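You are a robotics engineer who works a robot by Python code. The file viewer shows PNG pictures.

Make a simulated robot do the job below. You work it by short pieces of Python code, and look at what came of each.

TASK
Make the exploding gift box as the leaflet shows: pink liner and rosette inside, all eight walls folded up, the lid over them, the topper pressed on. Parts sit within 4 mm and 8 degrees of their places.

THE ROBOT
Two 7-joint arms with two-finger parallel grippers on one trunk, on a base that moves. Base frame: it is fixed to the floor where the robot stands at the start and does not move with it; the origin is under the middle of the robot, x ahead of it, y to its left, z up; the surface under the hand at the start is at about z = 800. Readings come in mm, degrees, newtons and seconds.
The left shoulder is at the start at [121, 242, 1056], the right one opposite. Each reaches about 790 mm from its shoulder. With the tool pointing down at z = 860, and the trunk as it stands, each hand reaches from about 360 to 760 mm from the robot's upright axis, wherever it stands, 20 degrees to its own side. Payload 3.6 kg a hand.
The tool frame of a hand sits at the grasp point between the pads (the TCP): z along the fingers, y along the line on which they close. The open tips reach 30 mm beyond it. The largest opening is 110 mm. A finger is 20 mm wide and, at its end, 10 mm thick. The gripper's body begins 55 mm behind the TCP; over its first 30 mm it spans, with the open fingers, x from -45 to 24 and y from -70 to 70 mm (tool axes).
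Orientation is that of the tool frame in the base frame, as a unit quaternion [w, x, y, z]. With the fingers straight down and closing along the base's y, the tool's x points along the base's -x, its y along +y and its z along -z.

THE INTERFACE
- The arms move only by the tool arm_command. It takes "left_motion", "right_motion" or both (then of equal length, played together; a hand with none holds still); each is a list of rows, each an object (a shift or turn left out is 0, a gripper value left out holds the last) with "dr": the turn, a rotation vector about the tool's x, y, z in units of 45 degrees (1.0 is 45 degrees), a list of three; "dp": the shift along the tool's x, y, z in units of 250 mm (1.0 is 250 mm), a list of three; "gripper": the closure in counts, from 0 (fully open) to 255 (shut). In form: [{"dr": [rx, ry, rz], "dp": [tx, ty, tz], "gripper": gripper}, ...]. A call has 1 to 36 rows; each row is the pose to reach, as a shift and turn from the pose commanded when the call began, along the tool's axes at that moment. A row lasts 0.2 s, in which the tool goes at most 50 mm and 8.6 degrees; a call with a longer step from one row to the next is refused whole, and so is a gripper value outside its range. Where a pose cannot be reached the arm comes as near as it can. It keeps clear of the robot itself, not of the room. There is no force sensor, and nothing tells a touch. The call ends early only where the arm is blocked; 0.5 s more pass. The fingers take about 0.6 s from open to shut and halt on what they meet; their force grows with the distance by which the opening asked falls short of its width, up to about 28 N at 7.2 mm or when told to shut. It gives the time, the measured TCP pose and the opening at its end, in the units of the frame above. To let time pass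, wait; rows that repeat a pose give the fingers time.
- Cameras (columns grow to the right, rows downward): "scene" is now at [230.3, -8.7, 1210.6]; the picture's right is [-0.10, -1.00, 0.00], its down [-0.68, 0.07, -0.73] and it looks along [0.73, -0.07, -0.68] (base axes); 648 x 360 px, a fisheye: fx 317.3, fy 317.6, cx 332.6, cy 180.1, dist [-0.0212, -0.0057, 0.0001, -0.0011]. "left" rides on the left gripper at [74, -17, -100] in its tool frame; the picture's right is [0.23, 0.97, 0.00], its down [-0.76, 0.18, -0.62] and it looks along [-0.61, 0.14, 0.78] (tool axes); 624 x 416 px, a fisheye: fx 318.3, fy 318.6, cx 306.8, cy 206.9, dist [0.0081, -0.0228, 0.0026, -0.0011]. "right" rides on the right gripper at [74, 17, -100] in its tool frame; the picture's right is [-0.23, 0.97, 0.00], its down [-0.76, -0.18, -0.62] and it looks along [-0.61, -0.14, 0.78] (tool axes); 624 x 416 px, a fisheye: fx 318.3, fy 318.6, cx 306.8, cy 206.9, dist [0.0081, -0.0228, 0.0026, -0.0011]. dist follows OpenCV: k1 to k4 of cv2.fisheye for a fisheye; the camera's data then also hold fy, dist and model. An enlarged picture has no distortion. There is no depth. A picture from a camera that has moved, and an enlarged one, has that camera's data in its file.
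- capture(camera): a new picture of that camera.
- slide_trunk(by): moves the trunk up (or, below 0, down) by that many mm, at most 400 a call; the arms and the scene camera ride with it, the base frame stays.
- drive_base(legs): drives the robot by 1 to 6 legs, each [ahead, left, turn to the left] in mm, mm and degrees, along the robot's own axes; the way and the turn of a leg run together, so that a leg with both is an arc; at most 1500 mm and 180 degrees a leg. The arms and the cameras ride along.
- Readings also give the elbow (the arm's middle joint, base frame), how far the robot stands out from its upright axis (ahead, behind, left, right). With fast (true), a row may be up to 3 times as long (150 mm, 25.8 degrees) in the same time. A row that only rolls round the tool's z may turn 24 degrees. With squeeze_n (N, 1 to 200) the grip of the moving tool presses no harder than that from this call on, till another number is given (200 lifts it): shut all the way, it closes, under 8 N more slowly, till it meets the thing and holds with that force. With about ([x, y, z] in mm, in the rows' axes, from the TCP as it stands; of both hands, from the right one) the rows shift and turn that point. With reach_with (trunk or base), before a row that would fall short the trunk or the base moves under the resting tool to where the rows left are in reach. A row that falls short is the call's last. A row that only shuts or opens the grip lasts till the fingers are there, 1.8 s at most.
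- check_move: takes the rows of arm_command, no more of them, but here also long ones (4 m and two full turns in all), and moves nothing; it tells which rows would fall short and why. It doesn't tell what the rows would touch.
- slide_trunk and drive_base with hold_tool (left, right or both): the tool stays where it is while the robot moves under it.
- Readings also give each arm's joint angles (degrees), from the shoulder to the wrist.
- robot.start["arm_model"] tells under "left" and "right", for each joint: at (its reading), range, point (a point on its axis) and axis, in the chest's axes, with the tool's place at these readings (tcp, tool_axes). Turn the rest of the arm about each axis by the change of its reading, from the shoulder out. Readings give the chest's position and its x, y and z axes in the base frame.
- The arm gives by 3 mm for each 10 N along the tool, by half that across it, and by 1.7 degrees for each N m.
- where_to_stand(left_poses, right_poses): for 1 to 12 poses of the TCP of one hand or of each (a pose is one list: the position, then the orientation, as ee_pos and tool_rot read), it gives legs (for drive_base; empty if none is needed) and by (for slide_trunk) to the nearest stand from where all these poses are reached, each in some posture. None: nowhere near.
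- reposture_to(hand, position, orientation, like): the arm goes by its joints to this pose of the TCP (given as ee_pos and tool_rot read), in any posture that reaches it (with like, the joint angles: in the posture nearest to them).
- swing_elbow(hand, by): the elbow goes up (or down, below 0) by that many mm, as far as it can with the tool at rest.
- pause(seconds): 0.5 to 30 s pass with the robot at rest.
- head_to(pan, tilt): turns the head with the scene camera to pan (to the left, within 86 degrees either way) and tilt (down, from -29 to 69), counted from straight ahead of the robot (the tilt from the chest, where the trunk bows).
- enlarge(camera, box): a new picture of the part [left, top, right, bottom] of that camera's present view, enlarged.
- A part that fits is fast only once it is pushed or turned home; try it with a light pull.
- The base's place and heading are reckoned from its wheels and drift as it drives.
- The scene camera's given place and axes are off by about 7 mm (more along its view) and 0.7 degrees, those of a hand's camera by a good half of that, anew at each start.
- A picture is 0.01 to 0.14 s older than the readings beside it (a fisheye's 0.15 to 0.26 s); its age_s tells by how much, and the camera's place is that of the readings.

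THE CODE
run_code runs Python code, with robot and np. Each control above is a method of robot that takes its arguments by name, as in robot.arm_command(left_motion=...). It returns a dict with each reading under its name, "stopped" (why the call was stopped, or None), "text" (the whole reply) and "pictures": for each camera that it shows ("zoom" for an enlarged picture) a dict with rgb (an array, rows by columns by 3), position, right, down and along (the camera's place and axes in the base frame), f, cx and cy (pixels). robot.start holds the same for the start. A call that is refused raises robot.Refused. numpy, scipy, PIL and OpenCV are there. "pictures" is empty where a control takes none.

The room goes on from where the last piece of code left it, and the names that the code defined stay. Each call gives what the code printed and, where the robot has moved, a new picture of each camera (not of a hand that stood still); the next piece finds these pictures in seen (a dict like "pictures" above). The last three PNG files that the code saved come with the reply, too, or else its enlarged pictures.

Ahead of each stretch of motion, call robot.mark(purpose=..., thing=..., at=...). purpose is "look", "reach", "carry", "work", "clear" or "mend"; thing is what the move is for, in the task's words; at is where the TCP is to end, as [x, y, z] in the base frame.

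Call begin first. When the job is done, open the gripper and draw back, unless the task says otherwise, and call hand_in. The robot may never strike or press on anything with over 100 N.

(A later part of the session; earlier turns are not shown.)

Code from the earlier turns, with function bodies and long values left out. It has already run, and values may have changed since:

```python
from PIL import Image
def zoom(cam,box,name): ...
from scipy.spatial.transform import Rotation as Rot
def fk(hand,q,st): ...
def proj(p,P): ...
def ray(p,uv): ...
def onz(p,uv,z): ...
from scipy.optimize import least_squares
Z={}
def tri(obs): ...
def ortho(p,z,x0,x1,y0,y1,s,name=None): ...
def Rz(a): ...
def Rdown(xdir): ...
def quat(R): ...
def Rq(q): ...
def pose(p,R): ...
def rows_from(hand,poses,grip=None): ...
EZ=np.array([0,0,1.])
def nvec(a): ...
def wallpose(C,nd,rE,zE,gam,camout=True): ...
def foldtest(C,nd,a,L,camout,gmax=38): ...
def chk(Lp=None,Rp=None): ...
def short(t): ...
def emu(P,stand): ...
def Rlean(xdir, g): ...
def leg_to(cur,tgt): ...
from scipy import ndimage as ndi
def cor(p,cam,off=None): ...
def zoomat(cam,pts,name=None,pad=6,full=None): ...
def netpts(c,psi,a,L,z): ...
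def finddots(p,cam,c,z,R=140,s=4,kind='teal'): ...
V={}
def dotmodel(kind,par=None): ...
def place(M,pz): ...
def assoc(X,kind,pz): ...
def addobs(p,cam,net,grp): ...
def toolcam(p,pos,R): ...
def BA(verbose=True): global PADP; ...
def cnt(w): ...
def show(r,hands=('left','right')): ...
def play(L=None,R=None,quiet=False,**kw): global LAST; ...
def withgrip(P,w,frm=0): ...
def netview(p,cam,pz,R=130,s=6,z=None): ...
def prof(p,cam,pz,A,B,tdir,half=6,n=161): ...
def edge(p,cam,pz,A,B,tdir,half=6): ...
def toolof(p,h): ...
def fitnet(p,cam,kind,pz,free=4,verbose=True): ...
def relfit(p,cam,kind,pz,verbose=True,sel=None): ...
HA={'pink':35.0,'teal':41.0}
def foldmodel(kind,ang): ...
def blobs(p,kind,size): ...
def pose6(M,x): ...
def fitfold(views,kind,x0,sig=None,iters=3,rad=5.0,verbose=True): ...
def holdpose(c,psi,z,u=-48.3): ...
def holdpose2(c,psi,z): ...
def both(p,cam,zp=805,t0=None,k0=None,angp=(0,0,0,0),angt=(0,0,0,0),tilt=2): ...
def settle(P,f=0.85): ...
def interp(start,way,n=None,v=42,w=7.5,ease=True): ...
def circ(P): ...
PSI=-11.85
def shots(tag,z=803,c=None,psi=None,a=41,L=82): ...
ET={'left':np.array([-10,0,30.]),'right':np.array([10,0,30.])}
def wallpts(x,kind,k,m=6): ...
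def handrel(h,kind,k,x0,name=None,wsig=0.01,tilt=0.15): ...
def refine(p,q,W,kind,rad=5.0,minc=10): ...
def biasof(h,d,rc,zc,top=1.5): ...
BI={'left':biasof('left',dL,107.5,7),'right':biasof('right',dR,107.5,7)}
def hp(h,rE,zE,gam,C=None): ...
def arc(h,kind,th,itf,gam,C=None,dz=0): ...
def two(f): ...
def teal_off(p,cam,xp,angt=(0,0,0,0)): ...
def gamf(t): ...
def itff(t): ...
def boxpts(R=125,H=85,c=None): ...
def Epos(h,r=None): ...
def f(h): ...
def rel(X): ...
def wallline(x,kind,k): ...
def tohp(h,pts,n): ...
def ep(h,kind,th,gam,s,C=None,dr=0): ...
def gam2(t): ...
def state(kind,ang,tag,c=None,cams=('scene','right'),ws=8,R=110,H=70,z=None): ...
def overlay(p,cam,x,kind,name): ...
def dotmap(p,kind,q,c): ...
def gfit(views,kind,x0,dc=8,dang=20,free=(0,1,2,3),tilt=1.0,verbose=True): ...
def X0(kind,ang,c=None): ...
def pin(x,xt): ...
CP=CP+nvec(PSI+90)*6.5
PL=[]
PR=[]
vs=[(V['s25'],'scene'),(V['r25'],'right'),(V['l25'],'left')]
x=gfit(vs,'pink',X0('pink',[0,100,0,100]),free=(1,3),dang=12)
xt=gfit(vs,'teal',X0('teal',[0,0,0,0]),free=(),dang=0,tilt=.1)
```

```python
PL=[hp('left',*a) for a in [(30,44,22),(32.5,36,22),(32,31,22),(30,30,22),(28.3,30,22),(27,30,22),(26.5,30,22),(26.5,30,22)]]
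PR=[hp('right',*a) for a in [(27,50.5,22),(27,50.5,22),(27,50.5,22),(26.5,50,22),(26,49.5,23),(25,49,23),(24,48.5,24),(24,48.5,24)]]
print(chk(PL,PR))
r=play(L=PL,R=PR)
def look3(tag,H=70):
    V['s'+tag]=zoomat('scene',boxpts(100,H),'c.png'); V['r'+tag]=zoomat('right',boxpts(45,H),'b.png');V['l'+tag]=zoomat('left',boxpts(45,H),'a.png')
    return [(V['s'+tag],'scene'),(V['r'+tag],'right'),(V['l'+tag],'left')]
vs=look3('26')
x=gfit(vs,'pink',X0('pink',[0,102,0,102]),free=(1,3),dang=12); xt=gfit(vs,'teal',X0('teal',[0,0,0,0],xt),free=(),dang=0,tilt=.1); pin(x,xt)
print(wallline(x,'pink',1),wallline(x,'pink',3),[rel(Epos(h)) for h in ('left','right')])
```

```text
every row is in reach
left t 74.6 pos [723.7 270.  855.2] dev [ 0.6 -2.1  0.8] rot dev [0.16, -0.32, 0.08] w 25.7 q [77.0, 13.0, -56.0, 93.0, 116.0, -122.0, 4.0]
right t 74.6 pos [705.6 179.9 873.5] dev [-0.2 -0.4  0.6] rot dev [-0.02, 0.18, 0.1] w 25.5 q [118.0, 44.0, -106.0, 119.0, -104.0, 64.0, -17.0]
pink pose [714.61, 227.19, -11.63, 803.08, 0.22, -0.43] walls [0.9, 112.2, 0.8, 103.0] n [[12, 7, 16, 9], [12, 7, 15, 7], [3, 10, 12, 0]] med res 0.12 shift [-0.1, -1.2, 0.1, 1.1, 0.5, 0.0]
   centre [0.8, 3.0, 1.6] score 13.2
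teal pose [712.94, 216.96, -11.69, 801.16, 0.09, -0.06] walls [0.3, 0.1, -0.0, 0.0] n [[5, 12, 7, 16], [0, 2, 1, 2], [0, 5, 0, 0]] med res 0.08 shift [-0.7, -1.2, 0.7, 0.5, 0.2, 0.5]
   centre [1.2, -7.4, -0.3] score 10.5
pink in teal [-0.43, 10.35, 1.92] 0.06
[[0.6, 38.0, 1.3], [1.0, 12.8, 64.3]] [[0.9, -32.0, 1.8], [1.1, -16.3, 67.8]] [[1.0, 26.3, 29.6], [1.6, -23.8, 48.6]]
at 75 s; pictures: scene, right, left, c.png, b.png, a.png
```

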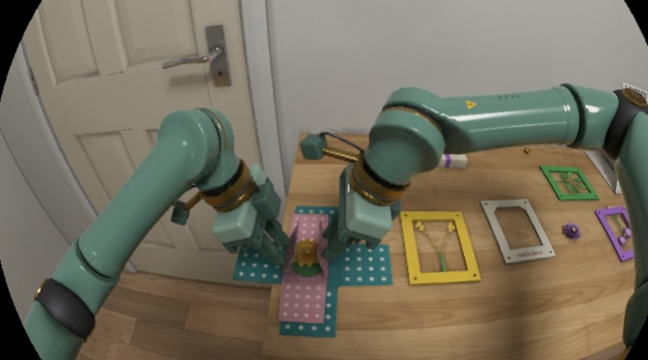

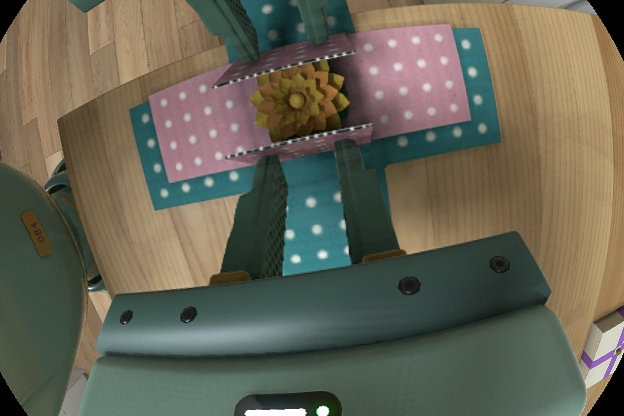

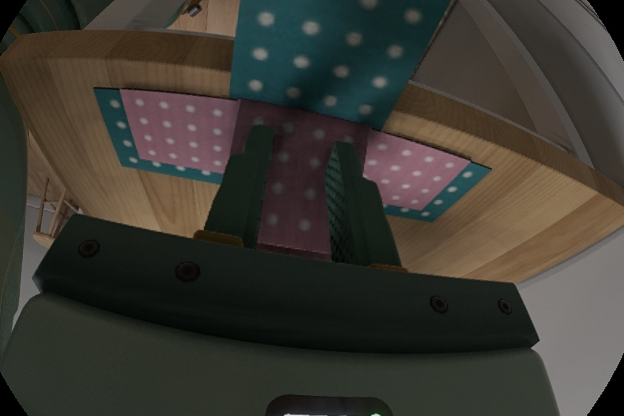

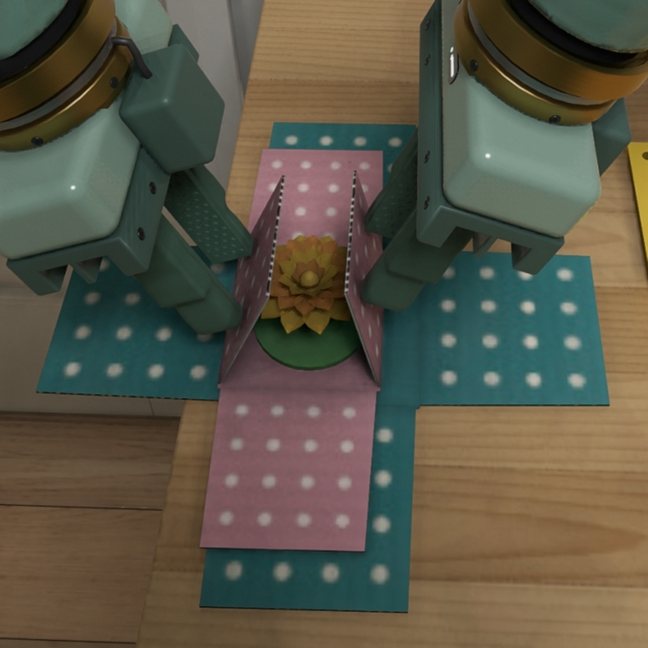

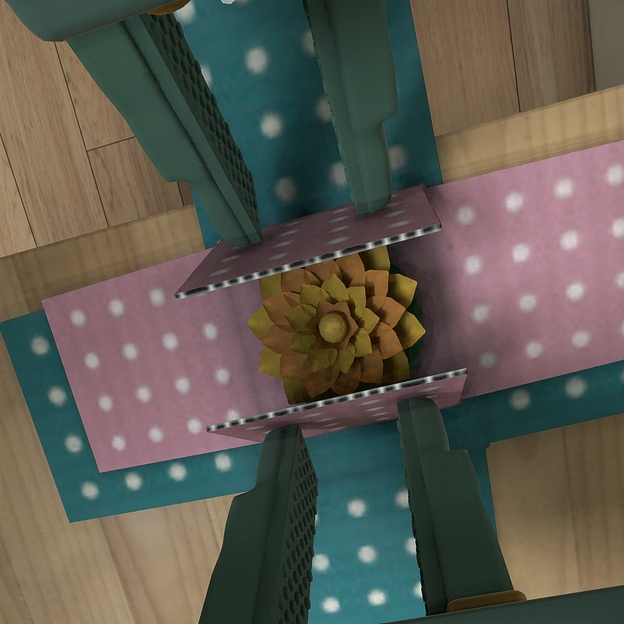

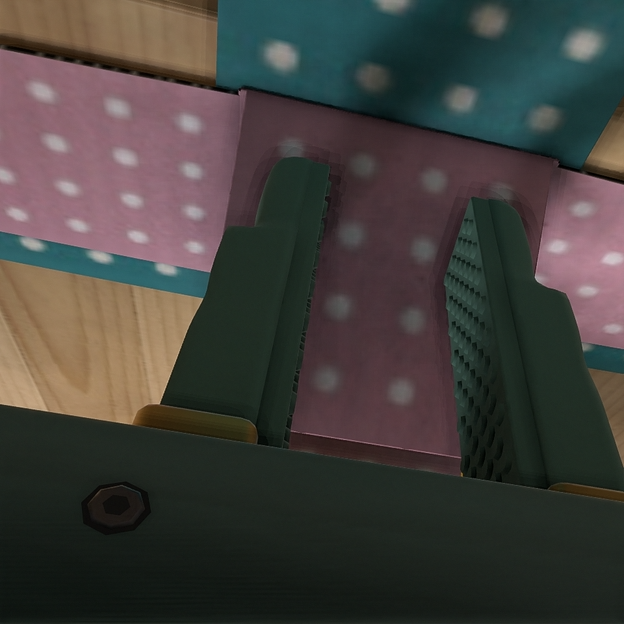

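```python
robot.mark(purpose="mend",thing="pink liner",at=hp('left',29,6.5,10)[0].tolist())
PL=[hp('left',*a) for a in [(31,30,22),(37,28,21),(43,22,18),(46,14,14),(46,9,11),(45,6.5,10),(44,6.5,10),(44,6.5,10)]]
PR=[hp('right',*a) for a in [(30,49,23),(41,49,21),(60,44,15),(80,30,8),(93,14,2),(95,4,0),(95,-0.5,0),(95,-1.2,0)]]
print(chk(PL,PR))
r=play(L=PL,R=PR)
vs=look3('27')
x=gfit(vs,'pink',X0('pink',[0,95,0,87],x),free=(1,3),dang=12); xt=gfit(vs,'teal',X0('teal',[0,0,0,0],xt),free=(),dang=0,tilt=.1); pin(x,xt)
print(wallline(x,'pink',1),wallline(x,'pink',3),[rel(Epos(h)) for h in ('left','right')])
```

```text
every row is in reach
left t 76.6 pos [726.3 281.6 835.1] dev [ 0.7 -2.3  0.5] rot dev [-0.1, 0.13, 0.18] w 25.7 q [81.0, 12.0, -64.0, 91.0, 115.0, -127.0, 9.0]
right t 76.6 pos [692.7 123.2 831.6] dev [-0.9  1.2  1.8] rot dev [0.07, -0.09, 0.24] w 25.4 q [123.0, 37.0, -117.0, 117.0, -109.0, 82.0, -22.0]
pink pose [714.97, 226.24, -11.78, 802.33, -0.0, -0.1] walls [0.3, 78.6, 0.5, 95.7] n [[16, 15, 16, 0], [0, 0, 0, 1], [0, 4, 13, 0]] med res 0.08 shift [-2.1, 0.3, -0.0, 0.6, -0.7, 0.3]
   centre [1.3, 2.1, 0.8] score 12.0
teal pose [712.49, 216.33, -11.74, 801.52, 0.01, -0.01] walls [0.0, 0.1, 0.3, -0.2] n [[7, 6, 7, 9], [0, 0, 0, 4], [0, 5, 0, 0]] med res 0.08 shift [0.7, -0.2, 2.5, 0.8, 0.3, 1.1]
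   centre [0.9, -8.1, 0.0] score 6.6
pink in teal [0.41, 10.21, 0.82] -0.03
[[1.3, 37.1, 0.8], [1.2, 50.7, 67.2]] [[1.4, -32.9, 0.9], [1.3, -26.0, 68.3]] [[1.0, 43.5, 5.8], [0.7, -93.2, 0.1]]
at 77 s; pictures: scene, right, left, c.png, b.png, a.png
```

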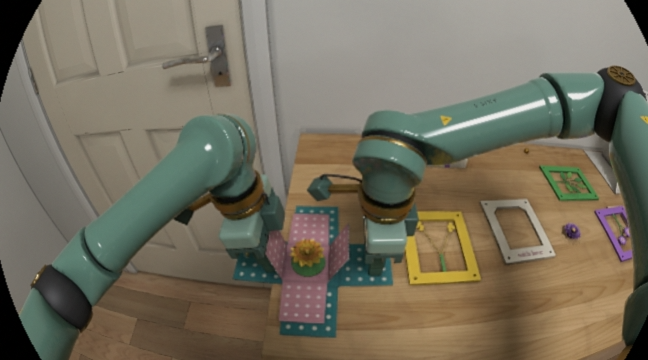

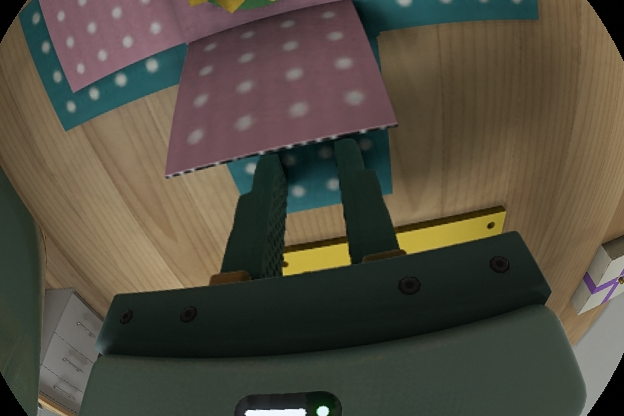

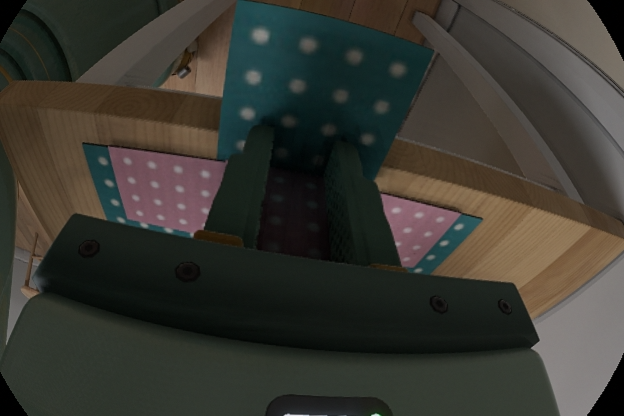

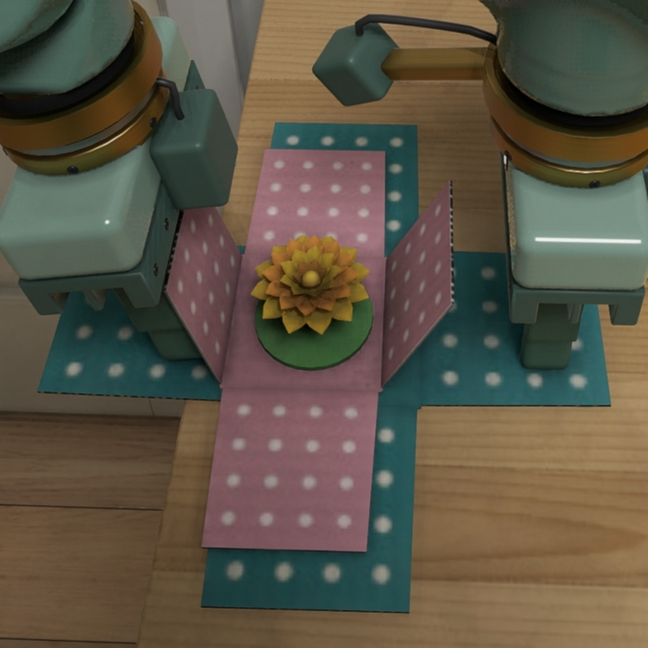

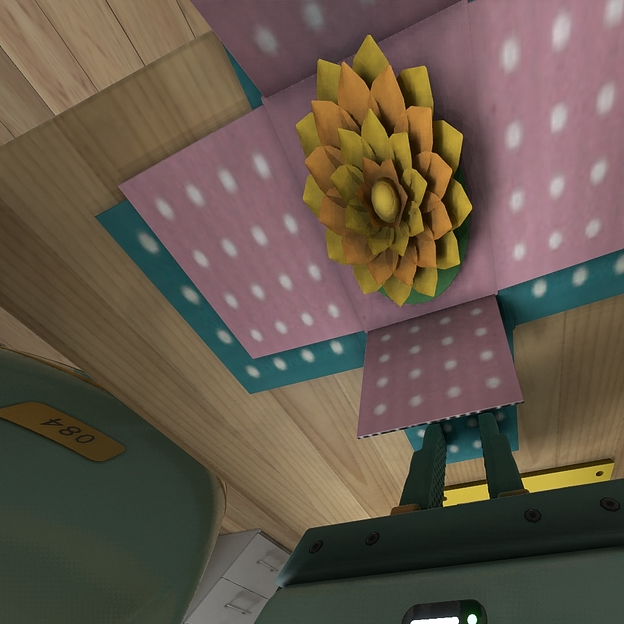

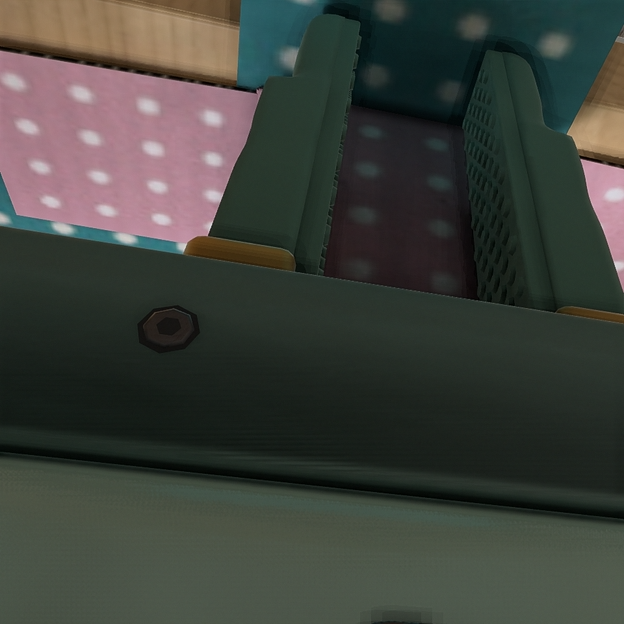

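```python
x=gfit(vs[:2],'pink',X0('pink',[0,78,0,66],x),free=(1,3),dang=12); pin(x,xt)
print(wallline(x,'pink',1),wallline(x,'pink',3))
p=zoomat('scene',[CP+Rz(PSI)@np.array([u,v,z]) for u in (-35,35) for v in (30,65) for z in (0,75)],'a.png')
qs=cor(V['s27'],'scene'); qr=cor(V['r27'],'right')
X,e=tri([(qs,(311,279)),(qr,(384,201))]); print('bead',rel(X),e)
qs2=cor(V['s26'],'scene'); qr2=cor(V['r26'],'right'); X,e=tri([(qs2,(309,279)),(qr2,(332,327))]); print('bead26',rel(X),e)
p=zoomat('scene',[CP+Rz(PSI)@np.array([u,v,z]) for u in (-35,35) for v in (-35,35) for z in (0,30)],'b.png')
```

```text
pink pose [715.95, 226.26, -11.81, 800.94, -0.26, 0.21] walls [0.2, 78.3, 0.1, 65.6] n [[16, 15, 16, 16], [0, 0, 0, 9]] med res 0.08 shift [-1.2, -1.6, 1.4]
   centre [2.3, 2.4, -0.6] score 14.1
pink in teal [1.36, 10.43, -0.57] -0.07
[[2.2, 37.4, -0.4], [1.9, 50.8, 66.0]] [[2.3, -32.6, -0.7], [2.0, -60.9, 61.0]]
bead [0.9, -2.3, 31.0] [0.8 0.8]
bead26 [0.4, -1.2, 31.9] [0.5 0.5]
at 77 s; pictures: a.png, b.png
```

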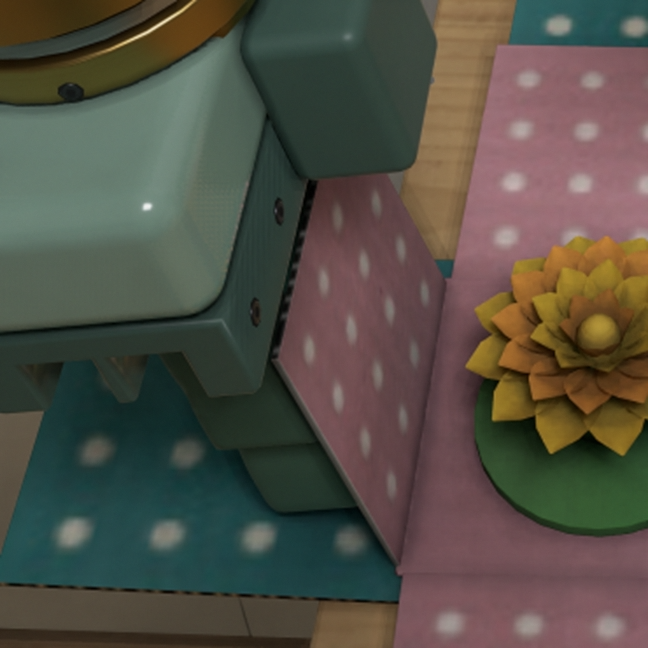

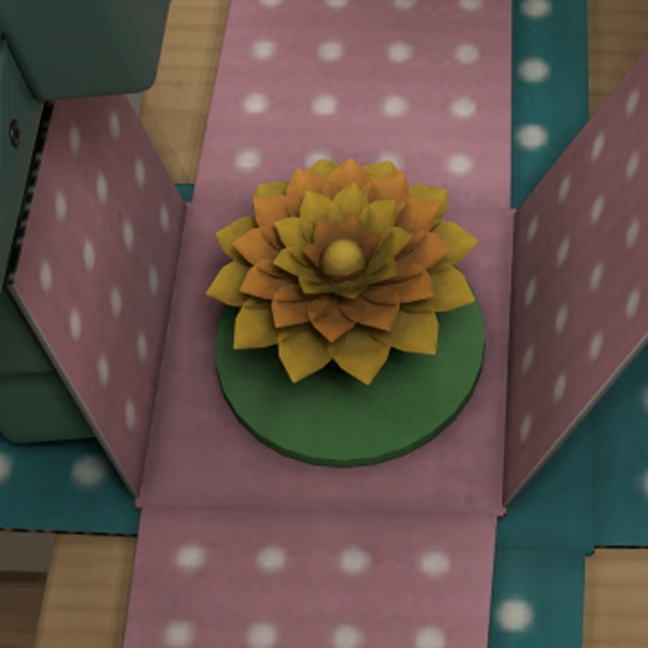

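```python
LIDC=np.array([928,-112,815.])
V['lid1']=zoomat('scene',[LIDC+[dx,dy,dz] for dx in (-55,55) for dy in (-55,55) for dz in (-15,25)],'a.png')
Image.fromarray(Z['lid_s']['rgb']).save('b.png')
q=cor(Z['lid_s'],'scene')
for H in (26,28,30,32):
    T=[onz(q,uv,800+H) for uv in [(128,320),(440,392),(478,247),(190,185)]]
    print(H,[t[:2].round(1).tolist() for t in T],[round(np.linalg.norm(T[i]-T[(i+1)%4]),1) for i in range(4)])
print([onz(q,uv,800) for uv in [(115,376),(418,452)]])
```

```text
26 [[898.9, -51.9], [882.1, -139.7], [971.3, -157.6], [988.8, -70.3]] [np.float64(89.3), np.float64(91.0), np.float64(89.0), np.float64(91.8)]
28 [[895.4, -51.5], [878.8, -138.8], [967.5, -156.7], [984.9, -69.8]] [np.float64(88.9), np.float64(90.5), np.float64(88.6), np.float64(91.3)]
30 [[892.0, -51.1], [875.4, -138.0], [963.7, -155.7], [981.0, -69.3]] [np.float64(88.4), np.float64(90.1), np.float64(88.1), np.float64(90.8)]
32 [[888.6, -50.7], [872.1, -137.2], [959.9, -154.8], [977.1, -68.8]] [np.float64(88.0), np.float64(89.6), np.float64(87.7), np.float64(90.4)]
[array([908.9, -53.5, 800. ]), array([ 890. , -141.7,  800. ])]
at 77 s; pictures: a.png, b.png
```

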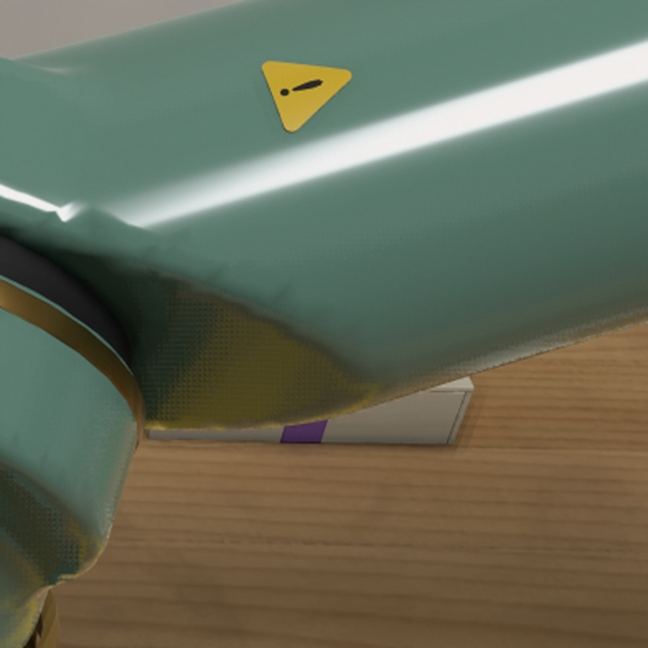

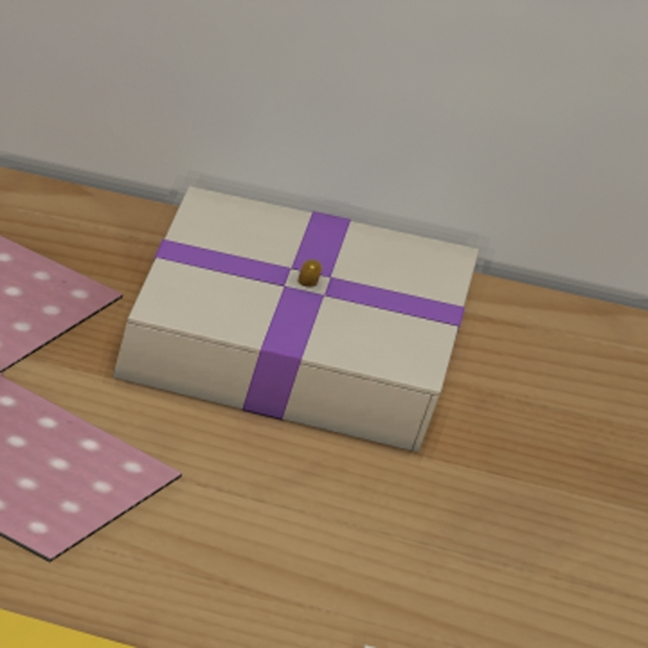

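```python
CP=CP+nvec(PSI+90)*-8.0+nvec(PSI)*0.5
PL=[hp('left',*a) for a in [(51,8,16),(49.5,9.5,20),(46,9.5,20),(42,9.5,20),(39.3,9.5,20),(38.5,9.5,20),(38.5,9.5,20)]]
r=play(L=PL)
vs=look3('28')
x=gfit([vs[0],vs[2]],'pink',X0('pink',[0,77,0,66]),free=(1,3),dang=8); xt=gfit([vs[0],vs[2]],'teal',X0('teal',[0,0,0,0]),free=(),dang=0,tilt=.1); pin(x,xt)
print(wallline(x,'pink',1),wallline(x,'pink',3),[rel(Epos(h)) for h in ('left','right')])
```

```text
left t 78.5 pos [724.6 273.2 836.2] dev [ 0.4 -1.9  1.6] rot dev [-0.22, 0.01, 0.07] w 25.7 q [75.0, 12.0, -56.0, 92.0, 113.0, -122.0, 3.0]
pink pose [714.03, 217.05, -11.77, 800.83, -0.28, 0.38] walls [0.1, 78.1, 0.0, 65.6] n [[16, 16, 16, 16], [0, 1, 0, 0]] med res 0.07 shift [-1.9, 0.5, -0.9]
   centre [1.8, 1.0, -0.7] score 10.7
teal pose [712.7, 216.33, -11.74, 801.25, -0.01, 0.02] walls [-0.0, -0.0, 0.2, -0.2] n [[4, 8, 4, 8], [0, 3, 0, 0]] med res 0.06 shift [-1.2, 0.3, 0.1]
   centre [0.6, -0.0, -0.2] score 4.3
pink in teal [1.16, 0.98, -0.42] -0.02
[[1.7, 36.0, -0.4], [1.4, 49.5, 66.0]] [[1.8, -34.0, -0.9], [1.6, -62.4, 60.7]] [[0.6, 38.3, 10.0], [-0.0, -85.4, 0.0]]
at 78 s; pictures: scene, left, c.png, b.png, a.png
```

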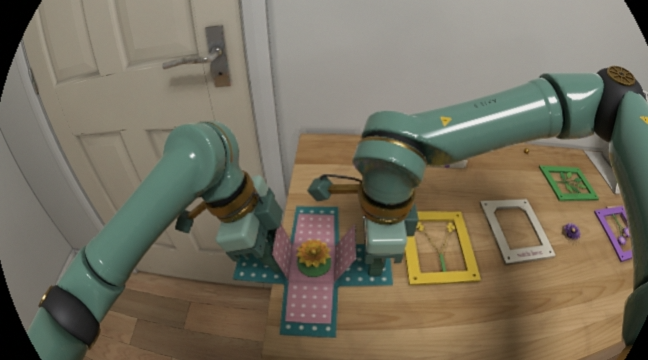

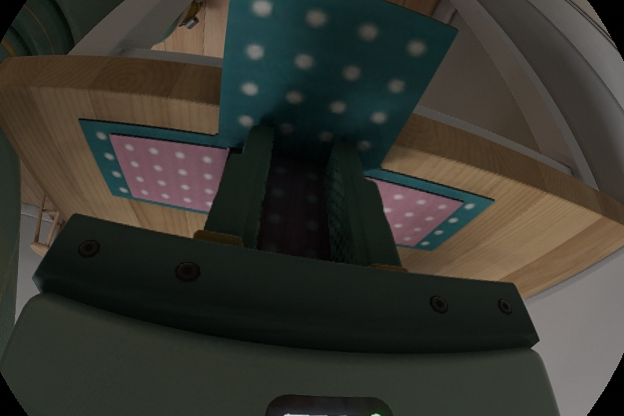

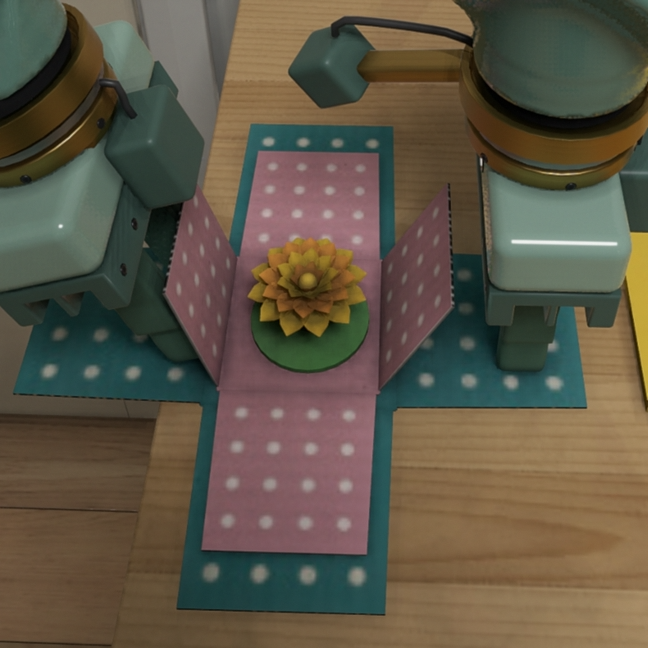

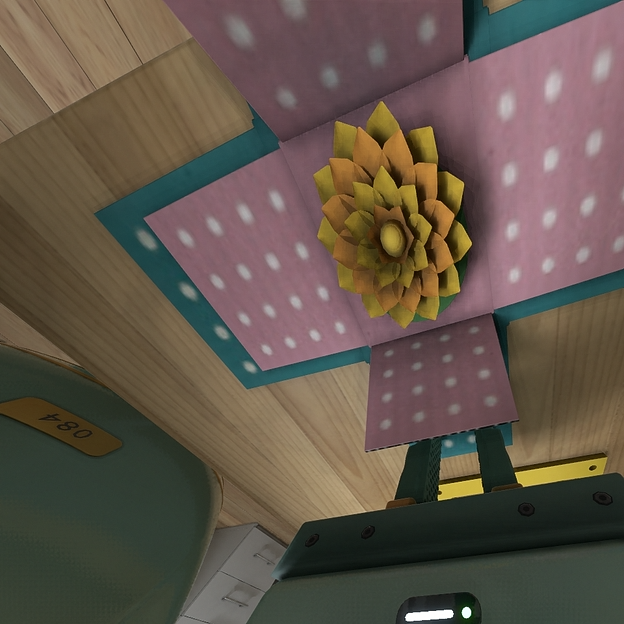

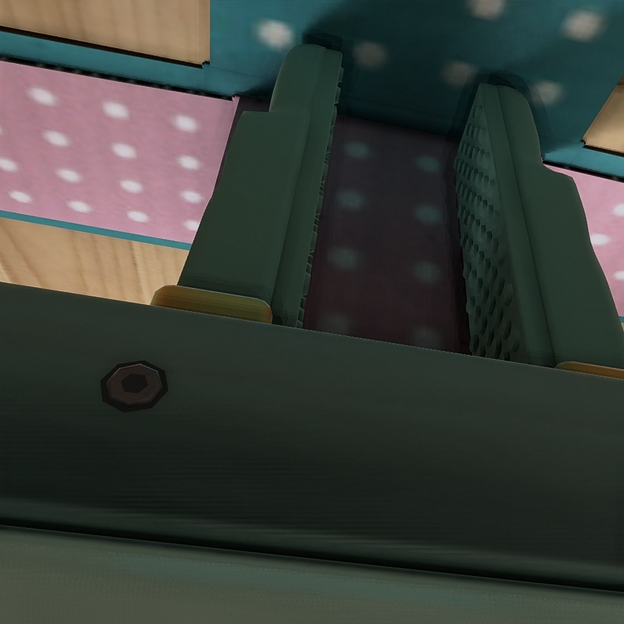

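```python
HD=[0.75]; TK=1.5
def foldmodel(kind,ang,camloc=None):
    M=dotmodel(kind).copy(); a=HA[kind]; hd=HD[0]
    for k in range(4):
        n=nvec(90*k); s=slice(16*k,16*k+16); d=M[s]@n-a; th=np.radians(ang[k])
        e=n*np.cos(th)+EZ*np.sin(th); m=-n*np.sin(th)+EZ*np.cos(th); o=hd
        if camloc is not None and (camloc-n*a)@m<0: o=hd-TK
        M[s]=M[s]+np.outer(d,e-n)+o*m-hd*EZ
    return M
def Rof(x): return Rz(x[2])@Rot.from_euler('yx',[x[4],x[5]],degrees=True).as_matrix()
def worlddots(kind,x,q): return pose6(foldmodel(kind,x[6:10],Rof(x).T@(q['position']-x[[0,1,3]])),x)
def fitfold(views,kind,x0,sig=None,iters=3,rad=5.0,verbose=True):
    x0=np.array(x0,float); x=x0.copy(); sig=np.array(sig if sig is not None else [20.]*10)
    sh=np.zeros(3*(len(views)-1))
    for it in range(iters):
        ob=[]
        for j,(p,cam) in enumerate(views):
            q=cor(p,cam); i,uv=refine(p,q,worlddots(kind,x,q)+(sh[3*j-3:3*j] if j else 0),kind,rad); ob.append((q,i,uv))
        def f(y):
            R=[]
            for j,(q,i,uv) in enumerate(ob):
                if len(i):
                    Wj=worlddots(kind,y[:10],q)[i]+(y[10+3*(j-1):13+3*(j-1)] if j else 0)
                    R.append(((proj(q,Wj)-uv)/q['f']*np.linalg.norm(Wj-q['position'],axis=1)[:,None]).ravel()/0.12)
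            return np.concatenate(R+[(y[:10]-x0)/sig,y[10:]/1.0])
        s=least_squares(f,np.r_[x,sh],loss='cauchy',f_scale=1.5); x=s.x[:10]; sh=s.x[10:]
    if verbose: print(kind,'pose',x[:6].round(2).tolist(),'walls',x[6:].round(1).tolist(),'n',[np.bincount(o[1]//16,minlength=4).tolist() for o in ob],'med res',(np.median(abs(s.fun))*0.12).round(3),'shift',s.x[10:].round(1).tolist())
    return x
for hd in (0,0.75,1.5):
    HD[0]=hd; print(hd)
    fitfold(vs[:2],'pink',X0('pink',[0,78,0,65.6]),sig=[3,3,2,3,.1,.1,.1,5,.1,5],iters=4)
    fitfold([(V['s26'],'scene'),(V['r26'],'right'),(V['l26'],'left')],'pink',[714.6,227.2,-11.6,803,0,0,0,112,0,103],sig=[3,3,2,3,.3,.3,.3,5,.3,5],iters=4)
```

```text
0
pink pose [713.19, 217.12, -11.72, 801.81, -0.02, 0.37] walls [0.6, 78.3, 0.7, 65.9] n [[16, 16, 16, 16], [12, 5, 16, 16]] med res 0.086 shift [-0.8, -2.0, 0.5]
pink pose [715.16, 227.19, -11.65, 802.37, -0.08, -0.33] walls [0.3, 111.4, 0.7, 103.3] n [[12, 9, 16, 9], [12, 6, 15, 8], [3, 10, 12, 0]] med res 0.094 shift [-0.7, -1.2, 1.1, 0.5, 0.3, 1.0]
0.75
pink pose [712.94, 217.1, -11.73, 802.61, 0.05, 0.21] walls [0.1, 77.4, 0.2, 64.8] n [[16, 16, 16, 16], [12, 5, 16, 16]] med res 0.074 shift [-0.5, -2.0, 0.1]
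pink pose [714.81, 227.17, -11.65, 803.22, 0.26, -0.2] walls [0.5, 113.3, 0.0, 103.9] n [[12, 9, 16, 9], [12, 10, 15, 7], [3, 10, 12, 1]] med res 0.083 shift [-0.3, -1.2, 0.5, 0.9, 0.4, 0.3]
1.5
pink pose [712.88, 217.11, -11.72, 803.34, 0.16, 0.51] walls [-0.4, 76.1, -0.8, 64.0] n [[16, 16, 16, 16], [12, 5, 16, 16]] med res 0.124 shift [-0.6, -2.1, -0.0]
pink pose [714.7, 227.2, -11.64, 803.92, 0.26, 0.08] walls [-0.2, 111.8, -0.6, 103.4] n [[12, 9, 16, 9], [12, 11, 15, 7], [3, 10, 12, 0]] med res 0.109 shift [-0.2, -1.2, 0.1, 1.1, 0.5, 0.0]
at 78 s; pictures: none, as the robot has not moved
```

```python
def fp(h,kind,th,gam,rho,off=0):
    """E on the outer face of a wall at angle th, rho from the hinge; off = hinge further out"""
    t=np.radians(th); return hp(h,HA[kind]+off+rho*np.cos(t)+0.75*np.sin(t),0.75+rho*np.sin(t)-0.75*np.cos(t),gam)
robot.mark(purpose="work",thing="pink walls",at=fp('right','pink',120,28,36)[0].tolist())
PR=[hp('right',*a) for a in [(84,8,3),(78,22,10),(68,34,17),(60,39,23)]]+[fp('right','pink',t,g,ro,-0.6) for t,g,ro in [(66,26,44),(76,26,42.5),(86,26,41),(95,26,40),(103,26,39),(110,27,38),(116,28,37.5),(120,28,37),(120,28,37)]]
PL=[hp('left',*a) for a in [(39.5,11,20),(40,13,20),(40,13,20),(40,13,20),(39.6,13,20),(38.8,13,20),(38,13,20),(37.4,13,20),(37,13,20),(37,13,20),(37,13,20),(37,13,20),(37,13,20)]]
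print(chk(PL,PR))
r=play(L=PL,R=PR)
vs=look3('29')
x=gfit(vs,'pink',X0('pink',[0,87,0,118]),free=(1,3),dang=12,tilt=3); xt=gfit(vs,'teal',X0('teal',[0,0,0,0]),free=(),dang=0,tilt=.1); pin(x,xt)
print([rel(Epos(h)) for h in ('left','right')])
```

```text
every row is in reach
left t 81.2 pos [724.2 274.9 838.6] dev [0.3 1.3 0.5] rot dev [0.5, -0.16, -0.0] w 25.7 q [76.0, 13.0, -57.0, 93.0, 114.0, -123.0, 4.0]
right t 81.2 pos [704.6 174.9 859.4] dev [-1.3 -3.3  3.4] rot dev [-0.31, -0.25, -0.1] w 25.7 q [115.0, 47.0, -107.0, 120.0, -105.0, 59.0, -17.0]
pink pose [716.08, 221.61, -11.61, 806.7, 0.02, -8.41] walls [1.5, 95.9, 2.6, 132.5] n [[5, 7, 7, 6], [6, 10, 3, 3], [0, 2, 0, 1]] med res 0.213 shift [-0.8, -1.7, 2.3, 0.4, -0.3, -1.3]
   centre [2.9, 5.8, 5.2] score 4.2
teal pose [713.83, 220.3, -11.97, 801.04, 0.14, -0.04] walls [-0.0, 0.2, -0.0, 0.3] n [[0, 8, 4, 14], [0, 2, 1, 8], [0, 3, 0, 0]] med res 0.076 shift [0.3, -1.3, -0.1, -0.3, 0.6, -1.1]
   centre [0.9, 4.1, -0.5] score 6.7
pink in teal [1.94, 1.75, 5.66] 0.36
[[-0.1, 40.2, 12.2], [1.4, -19.4, 36.0]]
at 81 s; pictures: scene, right, left, c.png, b.png, a.png
```

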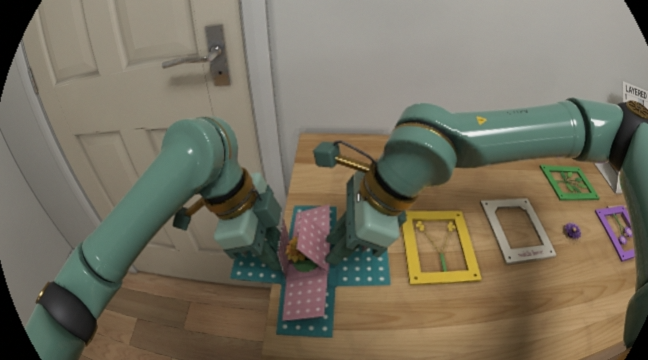

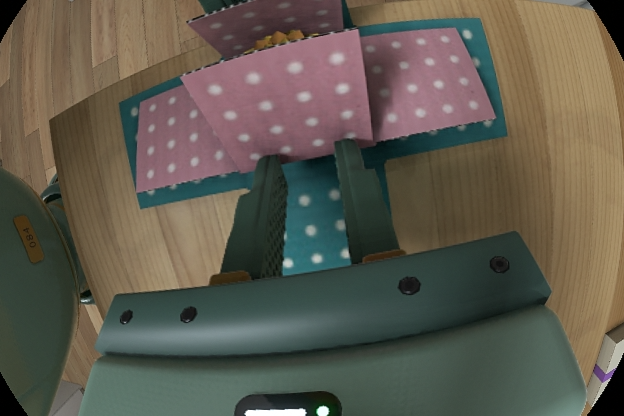

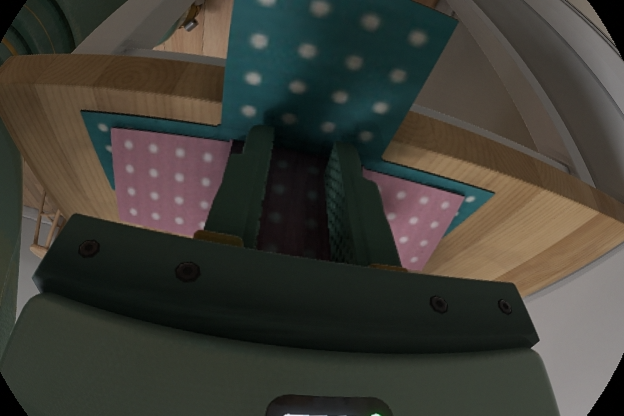

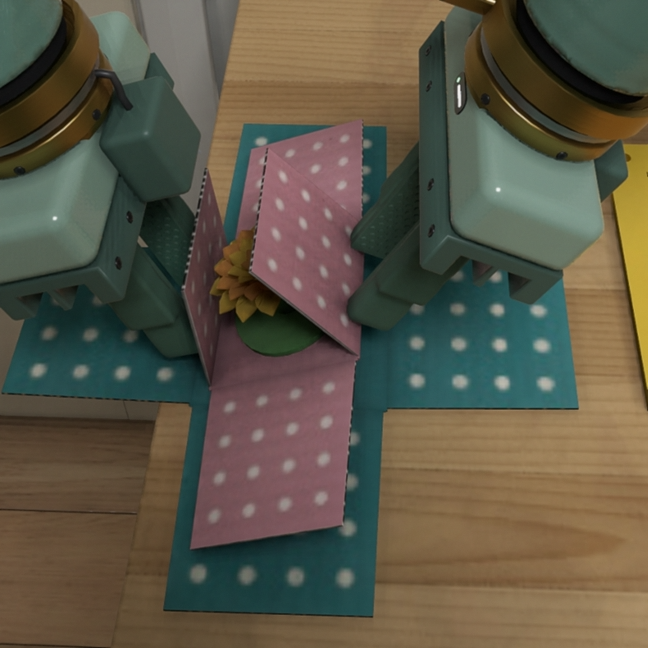

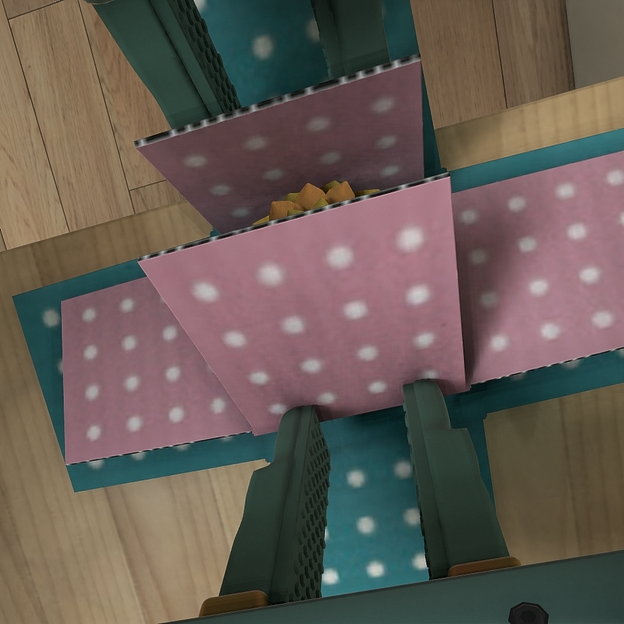

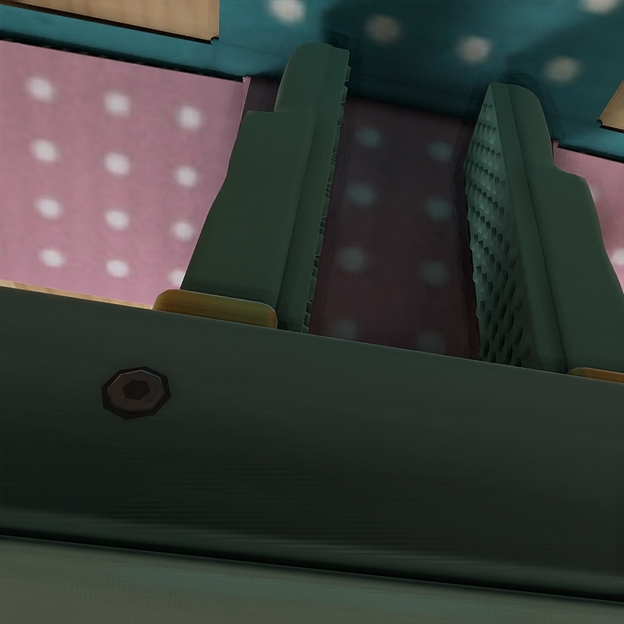

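```python
qs=cor(V['s29'],'scene'); qr=cor(V['r29'],'right')
pts={'near wall tipL':((191,548),(62,301)),'near wall tipR':((343,525),(67,464)),'R hinge near':((358,356),(254,435)),'R tip near':((250,272),(140,261)),'R tip far':((267,149),(451,177)),'L tip near':((184,287),(136,143)),'L tip far':((207,170),(420,57))}
for k,(a,b) in pts.items():
    X,e=tri([(qs,a),(qr,b)]); print(k,rel(X),e)
c0=CP+Rz(PSI)@np.array([1,5,12])
x=gfit(vs,'pink',np.r_[c0[0],c0[1],PSI,c0[2],0,-18,0,103,0,108],free=(1,3),dang=12,tilt=5,dc=3); pin(x,xt)
overlay(V['s29'],'scene',x,'pink','a.png')
p=zoomat('scene',[CP+Rz(PSI)@np.array([u,v,z]) for u in (-35,35) for v in (-35,45) for z in (0,50)],'b.png')
```

```text
near wall tipL [-101.3, 35.4, 1.6] [0.3 0.3]
near wall tipR [-101.5, -23.4, 25.8] [0.4 0.4]
R hinge near [-33.1, -26.7, 27.9] [0.7 0.7]
R tip near [-30.2, 14.4, 79.8] [0.7 0.7]
R tip far [34.4, 14.6, 78.3] [0.7 0.7]
L tip near [-29.4, 41.6, 68.0] [0.4 0.4]
L tip far [33.9, 42.4, 64.9] [0. 0.]
pink pose [714.32, 223.16, -11.78, 817.28, 0.18, -22.77] walls [-1.0, 108.8, -0.5, 103.5] n [[9, 7, 16, 16], [11, 9, 14, 15], [0, 4, 11, 0]] med res 0.13 shift [0.9, -1.4, -0.8, 0.0, 0.6, -2.5]
   centre [0.8, 7.0, 15.8] score 12.7
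pink in teal [-0.11, 2.9, 16.24] 0.19
at 81 s; pictures: a.png, b.png
```

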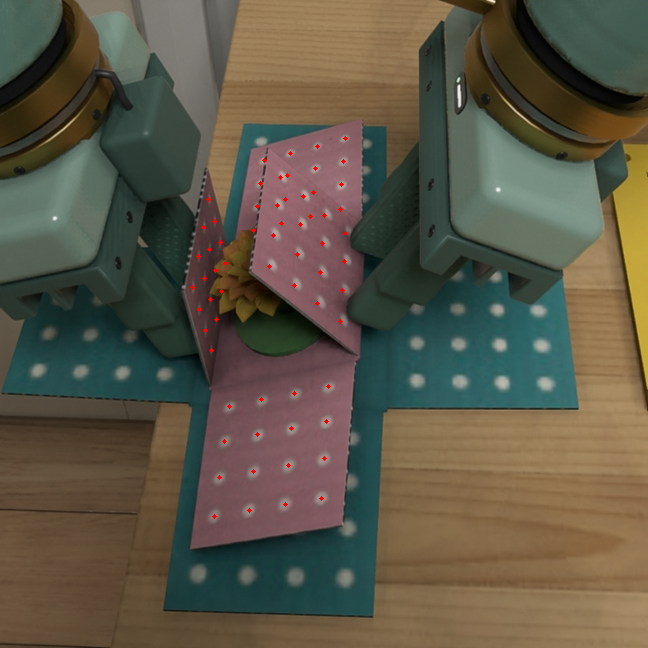

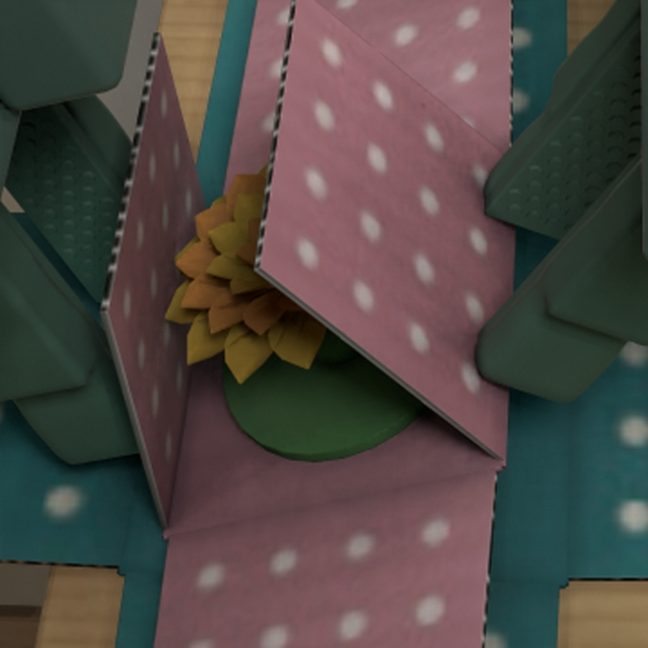

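```python
robot.mark(purpose="mend",thing="pink liner",at=hp('right',60,46,26)[0].tolist())
PR=[hp('right',*a) for a in [(19.5,35,28),(23,37,28),(27,38.5,28),(31,40,28),(36,41,27),(42,42.5,27),(49,44,26),(56,46,26),(58,47,26),(58,47,26)]]
PL=[hp('left',*a) for a in [(39,13,20),(40.5,13,20),(41,13,20),(41.5,13,20),(42.5,14,20),(45,19,20),(50,30,20),(55,42,20),(57,47,20),(57,47,20)]]
r=play(L=PL,R=PR)
vs=look3('30')
x=gfit(vs,'pink',X0('pink',[0,77,0,68],CP+nvec(PSI+90)*4),free=(1,3),dang=12,tilt=1); xt=gfit(vs,'teal',X0('teal',[0,0,0,0],xt),free=(),dang=0,tilt=.1); pin(x,xt)
print([rel(Epos(h)) for h in ('left','right')])
```

```text
left t 83.4 pos [727.2 292.7 872.8] dev [-0.8 -0.5  0.7] rot dev [-0.15, -0.08, 0.08] w 25.7 q [81.0, 16.0, -57.0, 94.0, 121.0, -124.0, 6.0]
right t 83.4 pos [695.3 136.4 872.6] dev [-2.2 -2.   2. ] rot dev [0.12, -0.15, 0.15] w 25.7 q [118.0, 54.0, -107.0, 124.0, -103.0, 63.0, -22.0]
pink pose [713.04, 221.71, -11.75, 803.94, 0.18, 0.3] walls [-0.5, 78.8, -0.5, 69.5] n [[16, 15, 16, 14], [12, 8, 16, 12], [0, 8, 9, 6]] med res 0.097 shift [-0.6, -0.7, -0.2, 0.2, 1.0, 1.7]
   centre [-0.1, 5.3, 2.4] score 16.7
teal pose [713.0, 219.95, -11.95, 801.5, 0.03, -0.0] walls [-0.0, 0.2, 0.0, 0.1] n [[4, 11, 4, 12], [0, 0, 3, 6], [0, 2, 0, 0]] med res 0.074 shift [-0.9, -0.6, 0.4, 0.3, 0.2, 0.8]
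   centre [0.2, 3.6, 0.0] score 7.1
pink in teal [-0.33, 1.72, 2.44] 0.19
[[-0.8, 58.0, 46.6], [-0.0, -59.6, 48.6]]
at 83 s; pictures: scene, right, left, c.png, b.png, a.png
```

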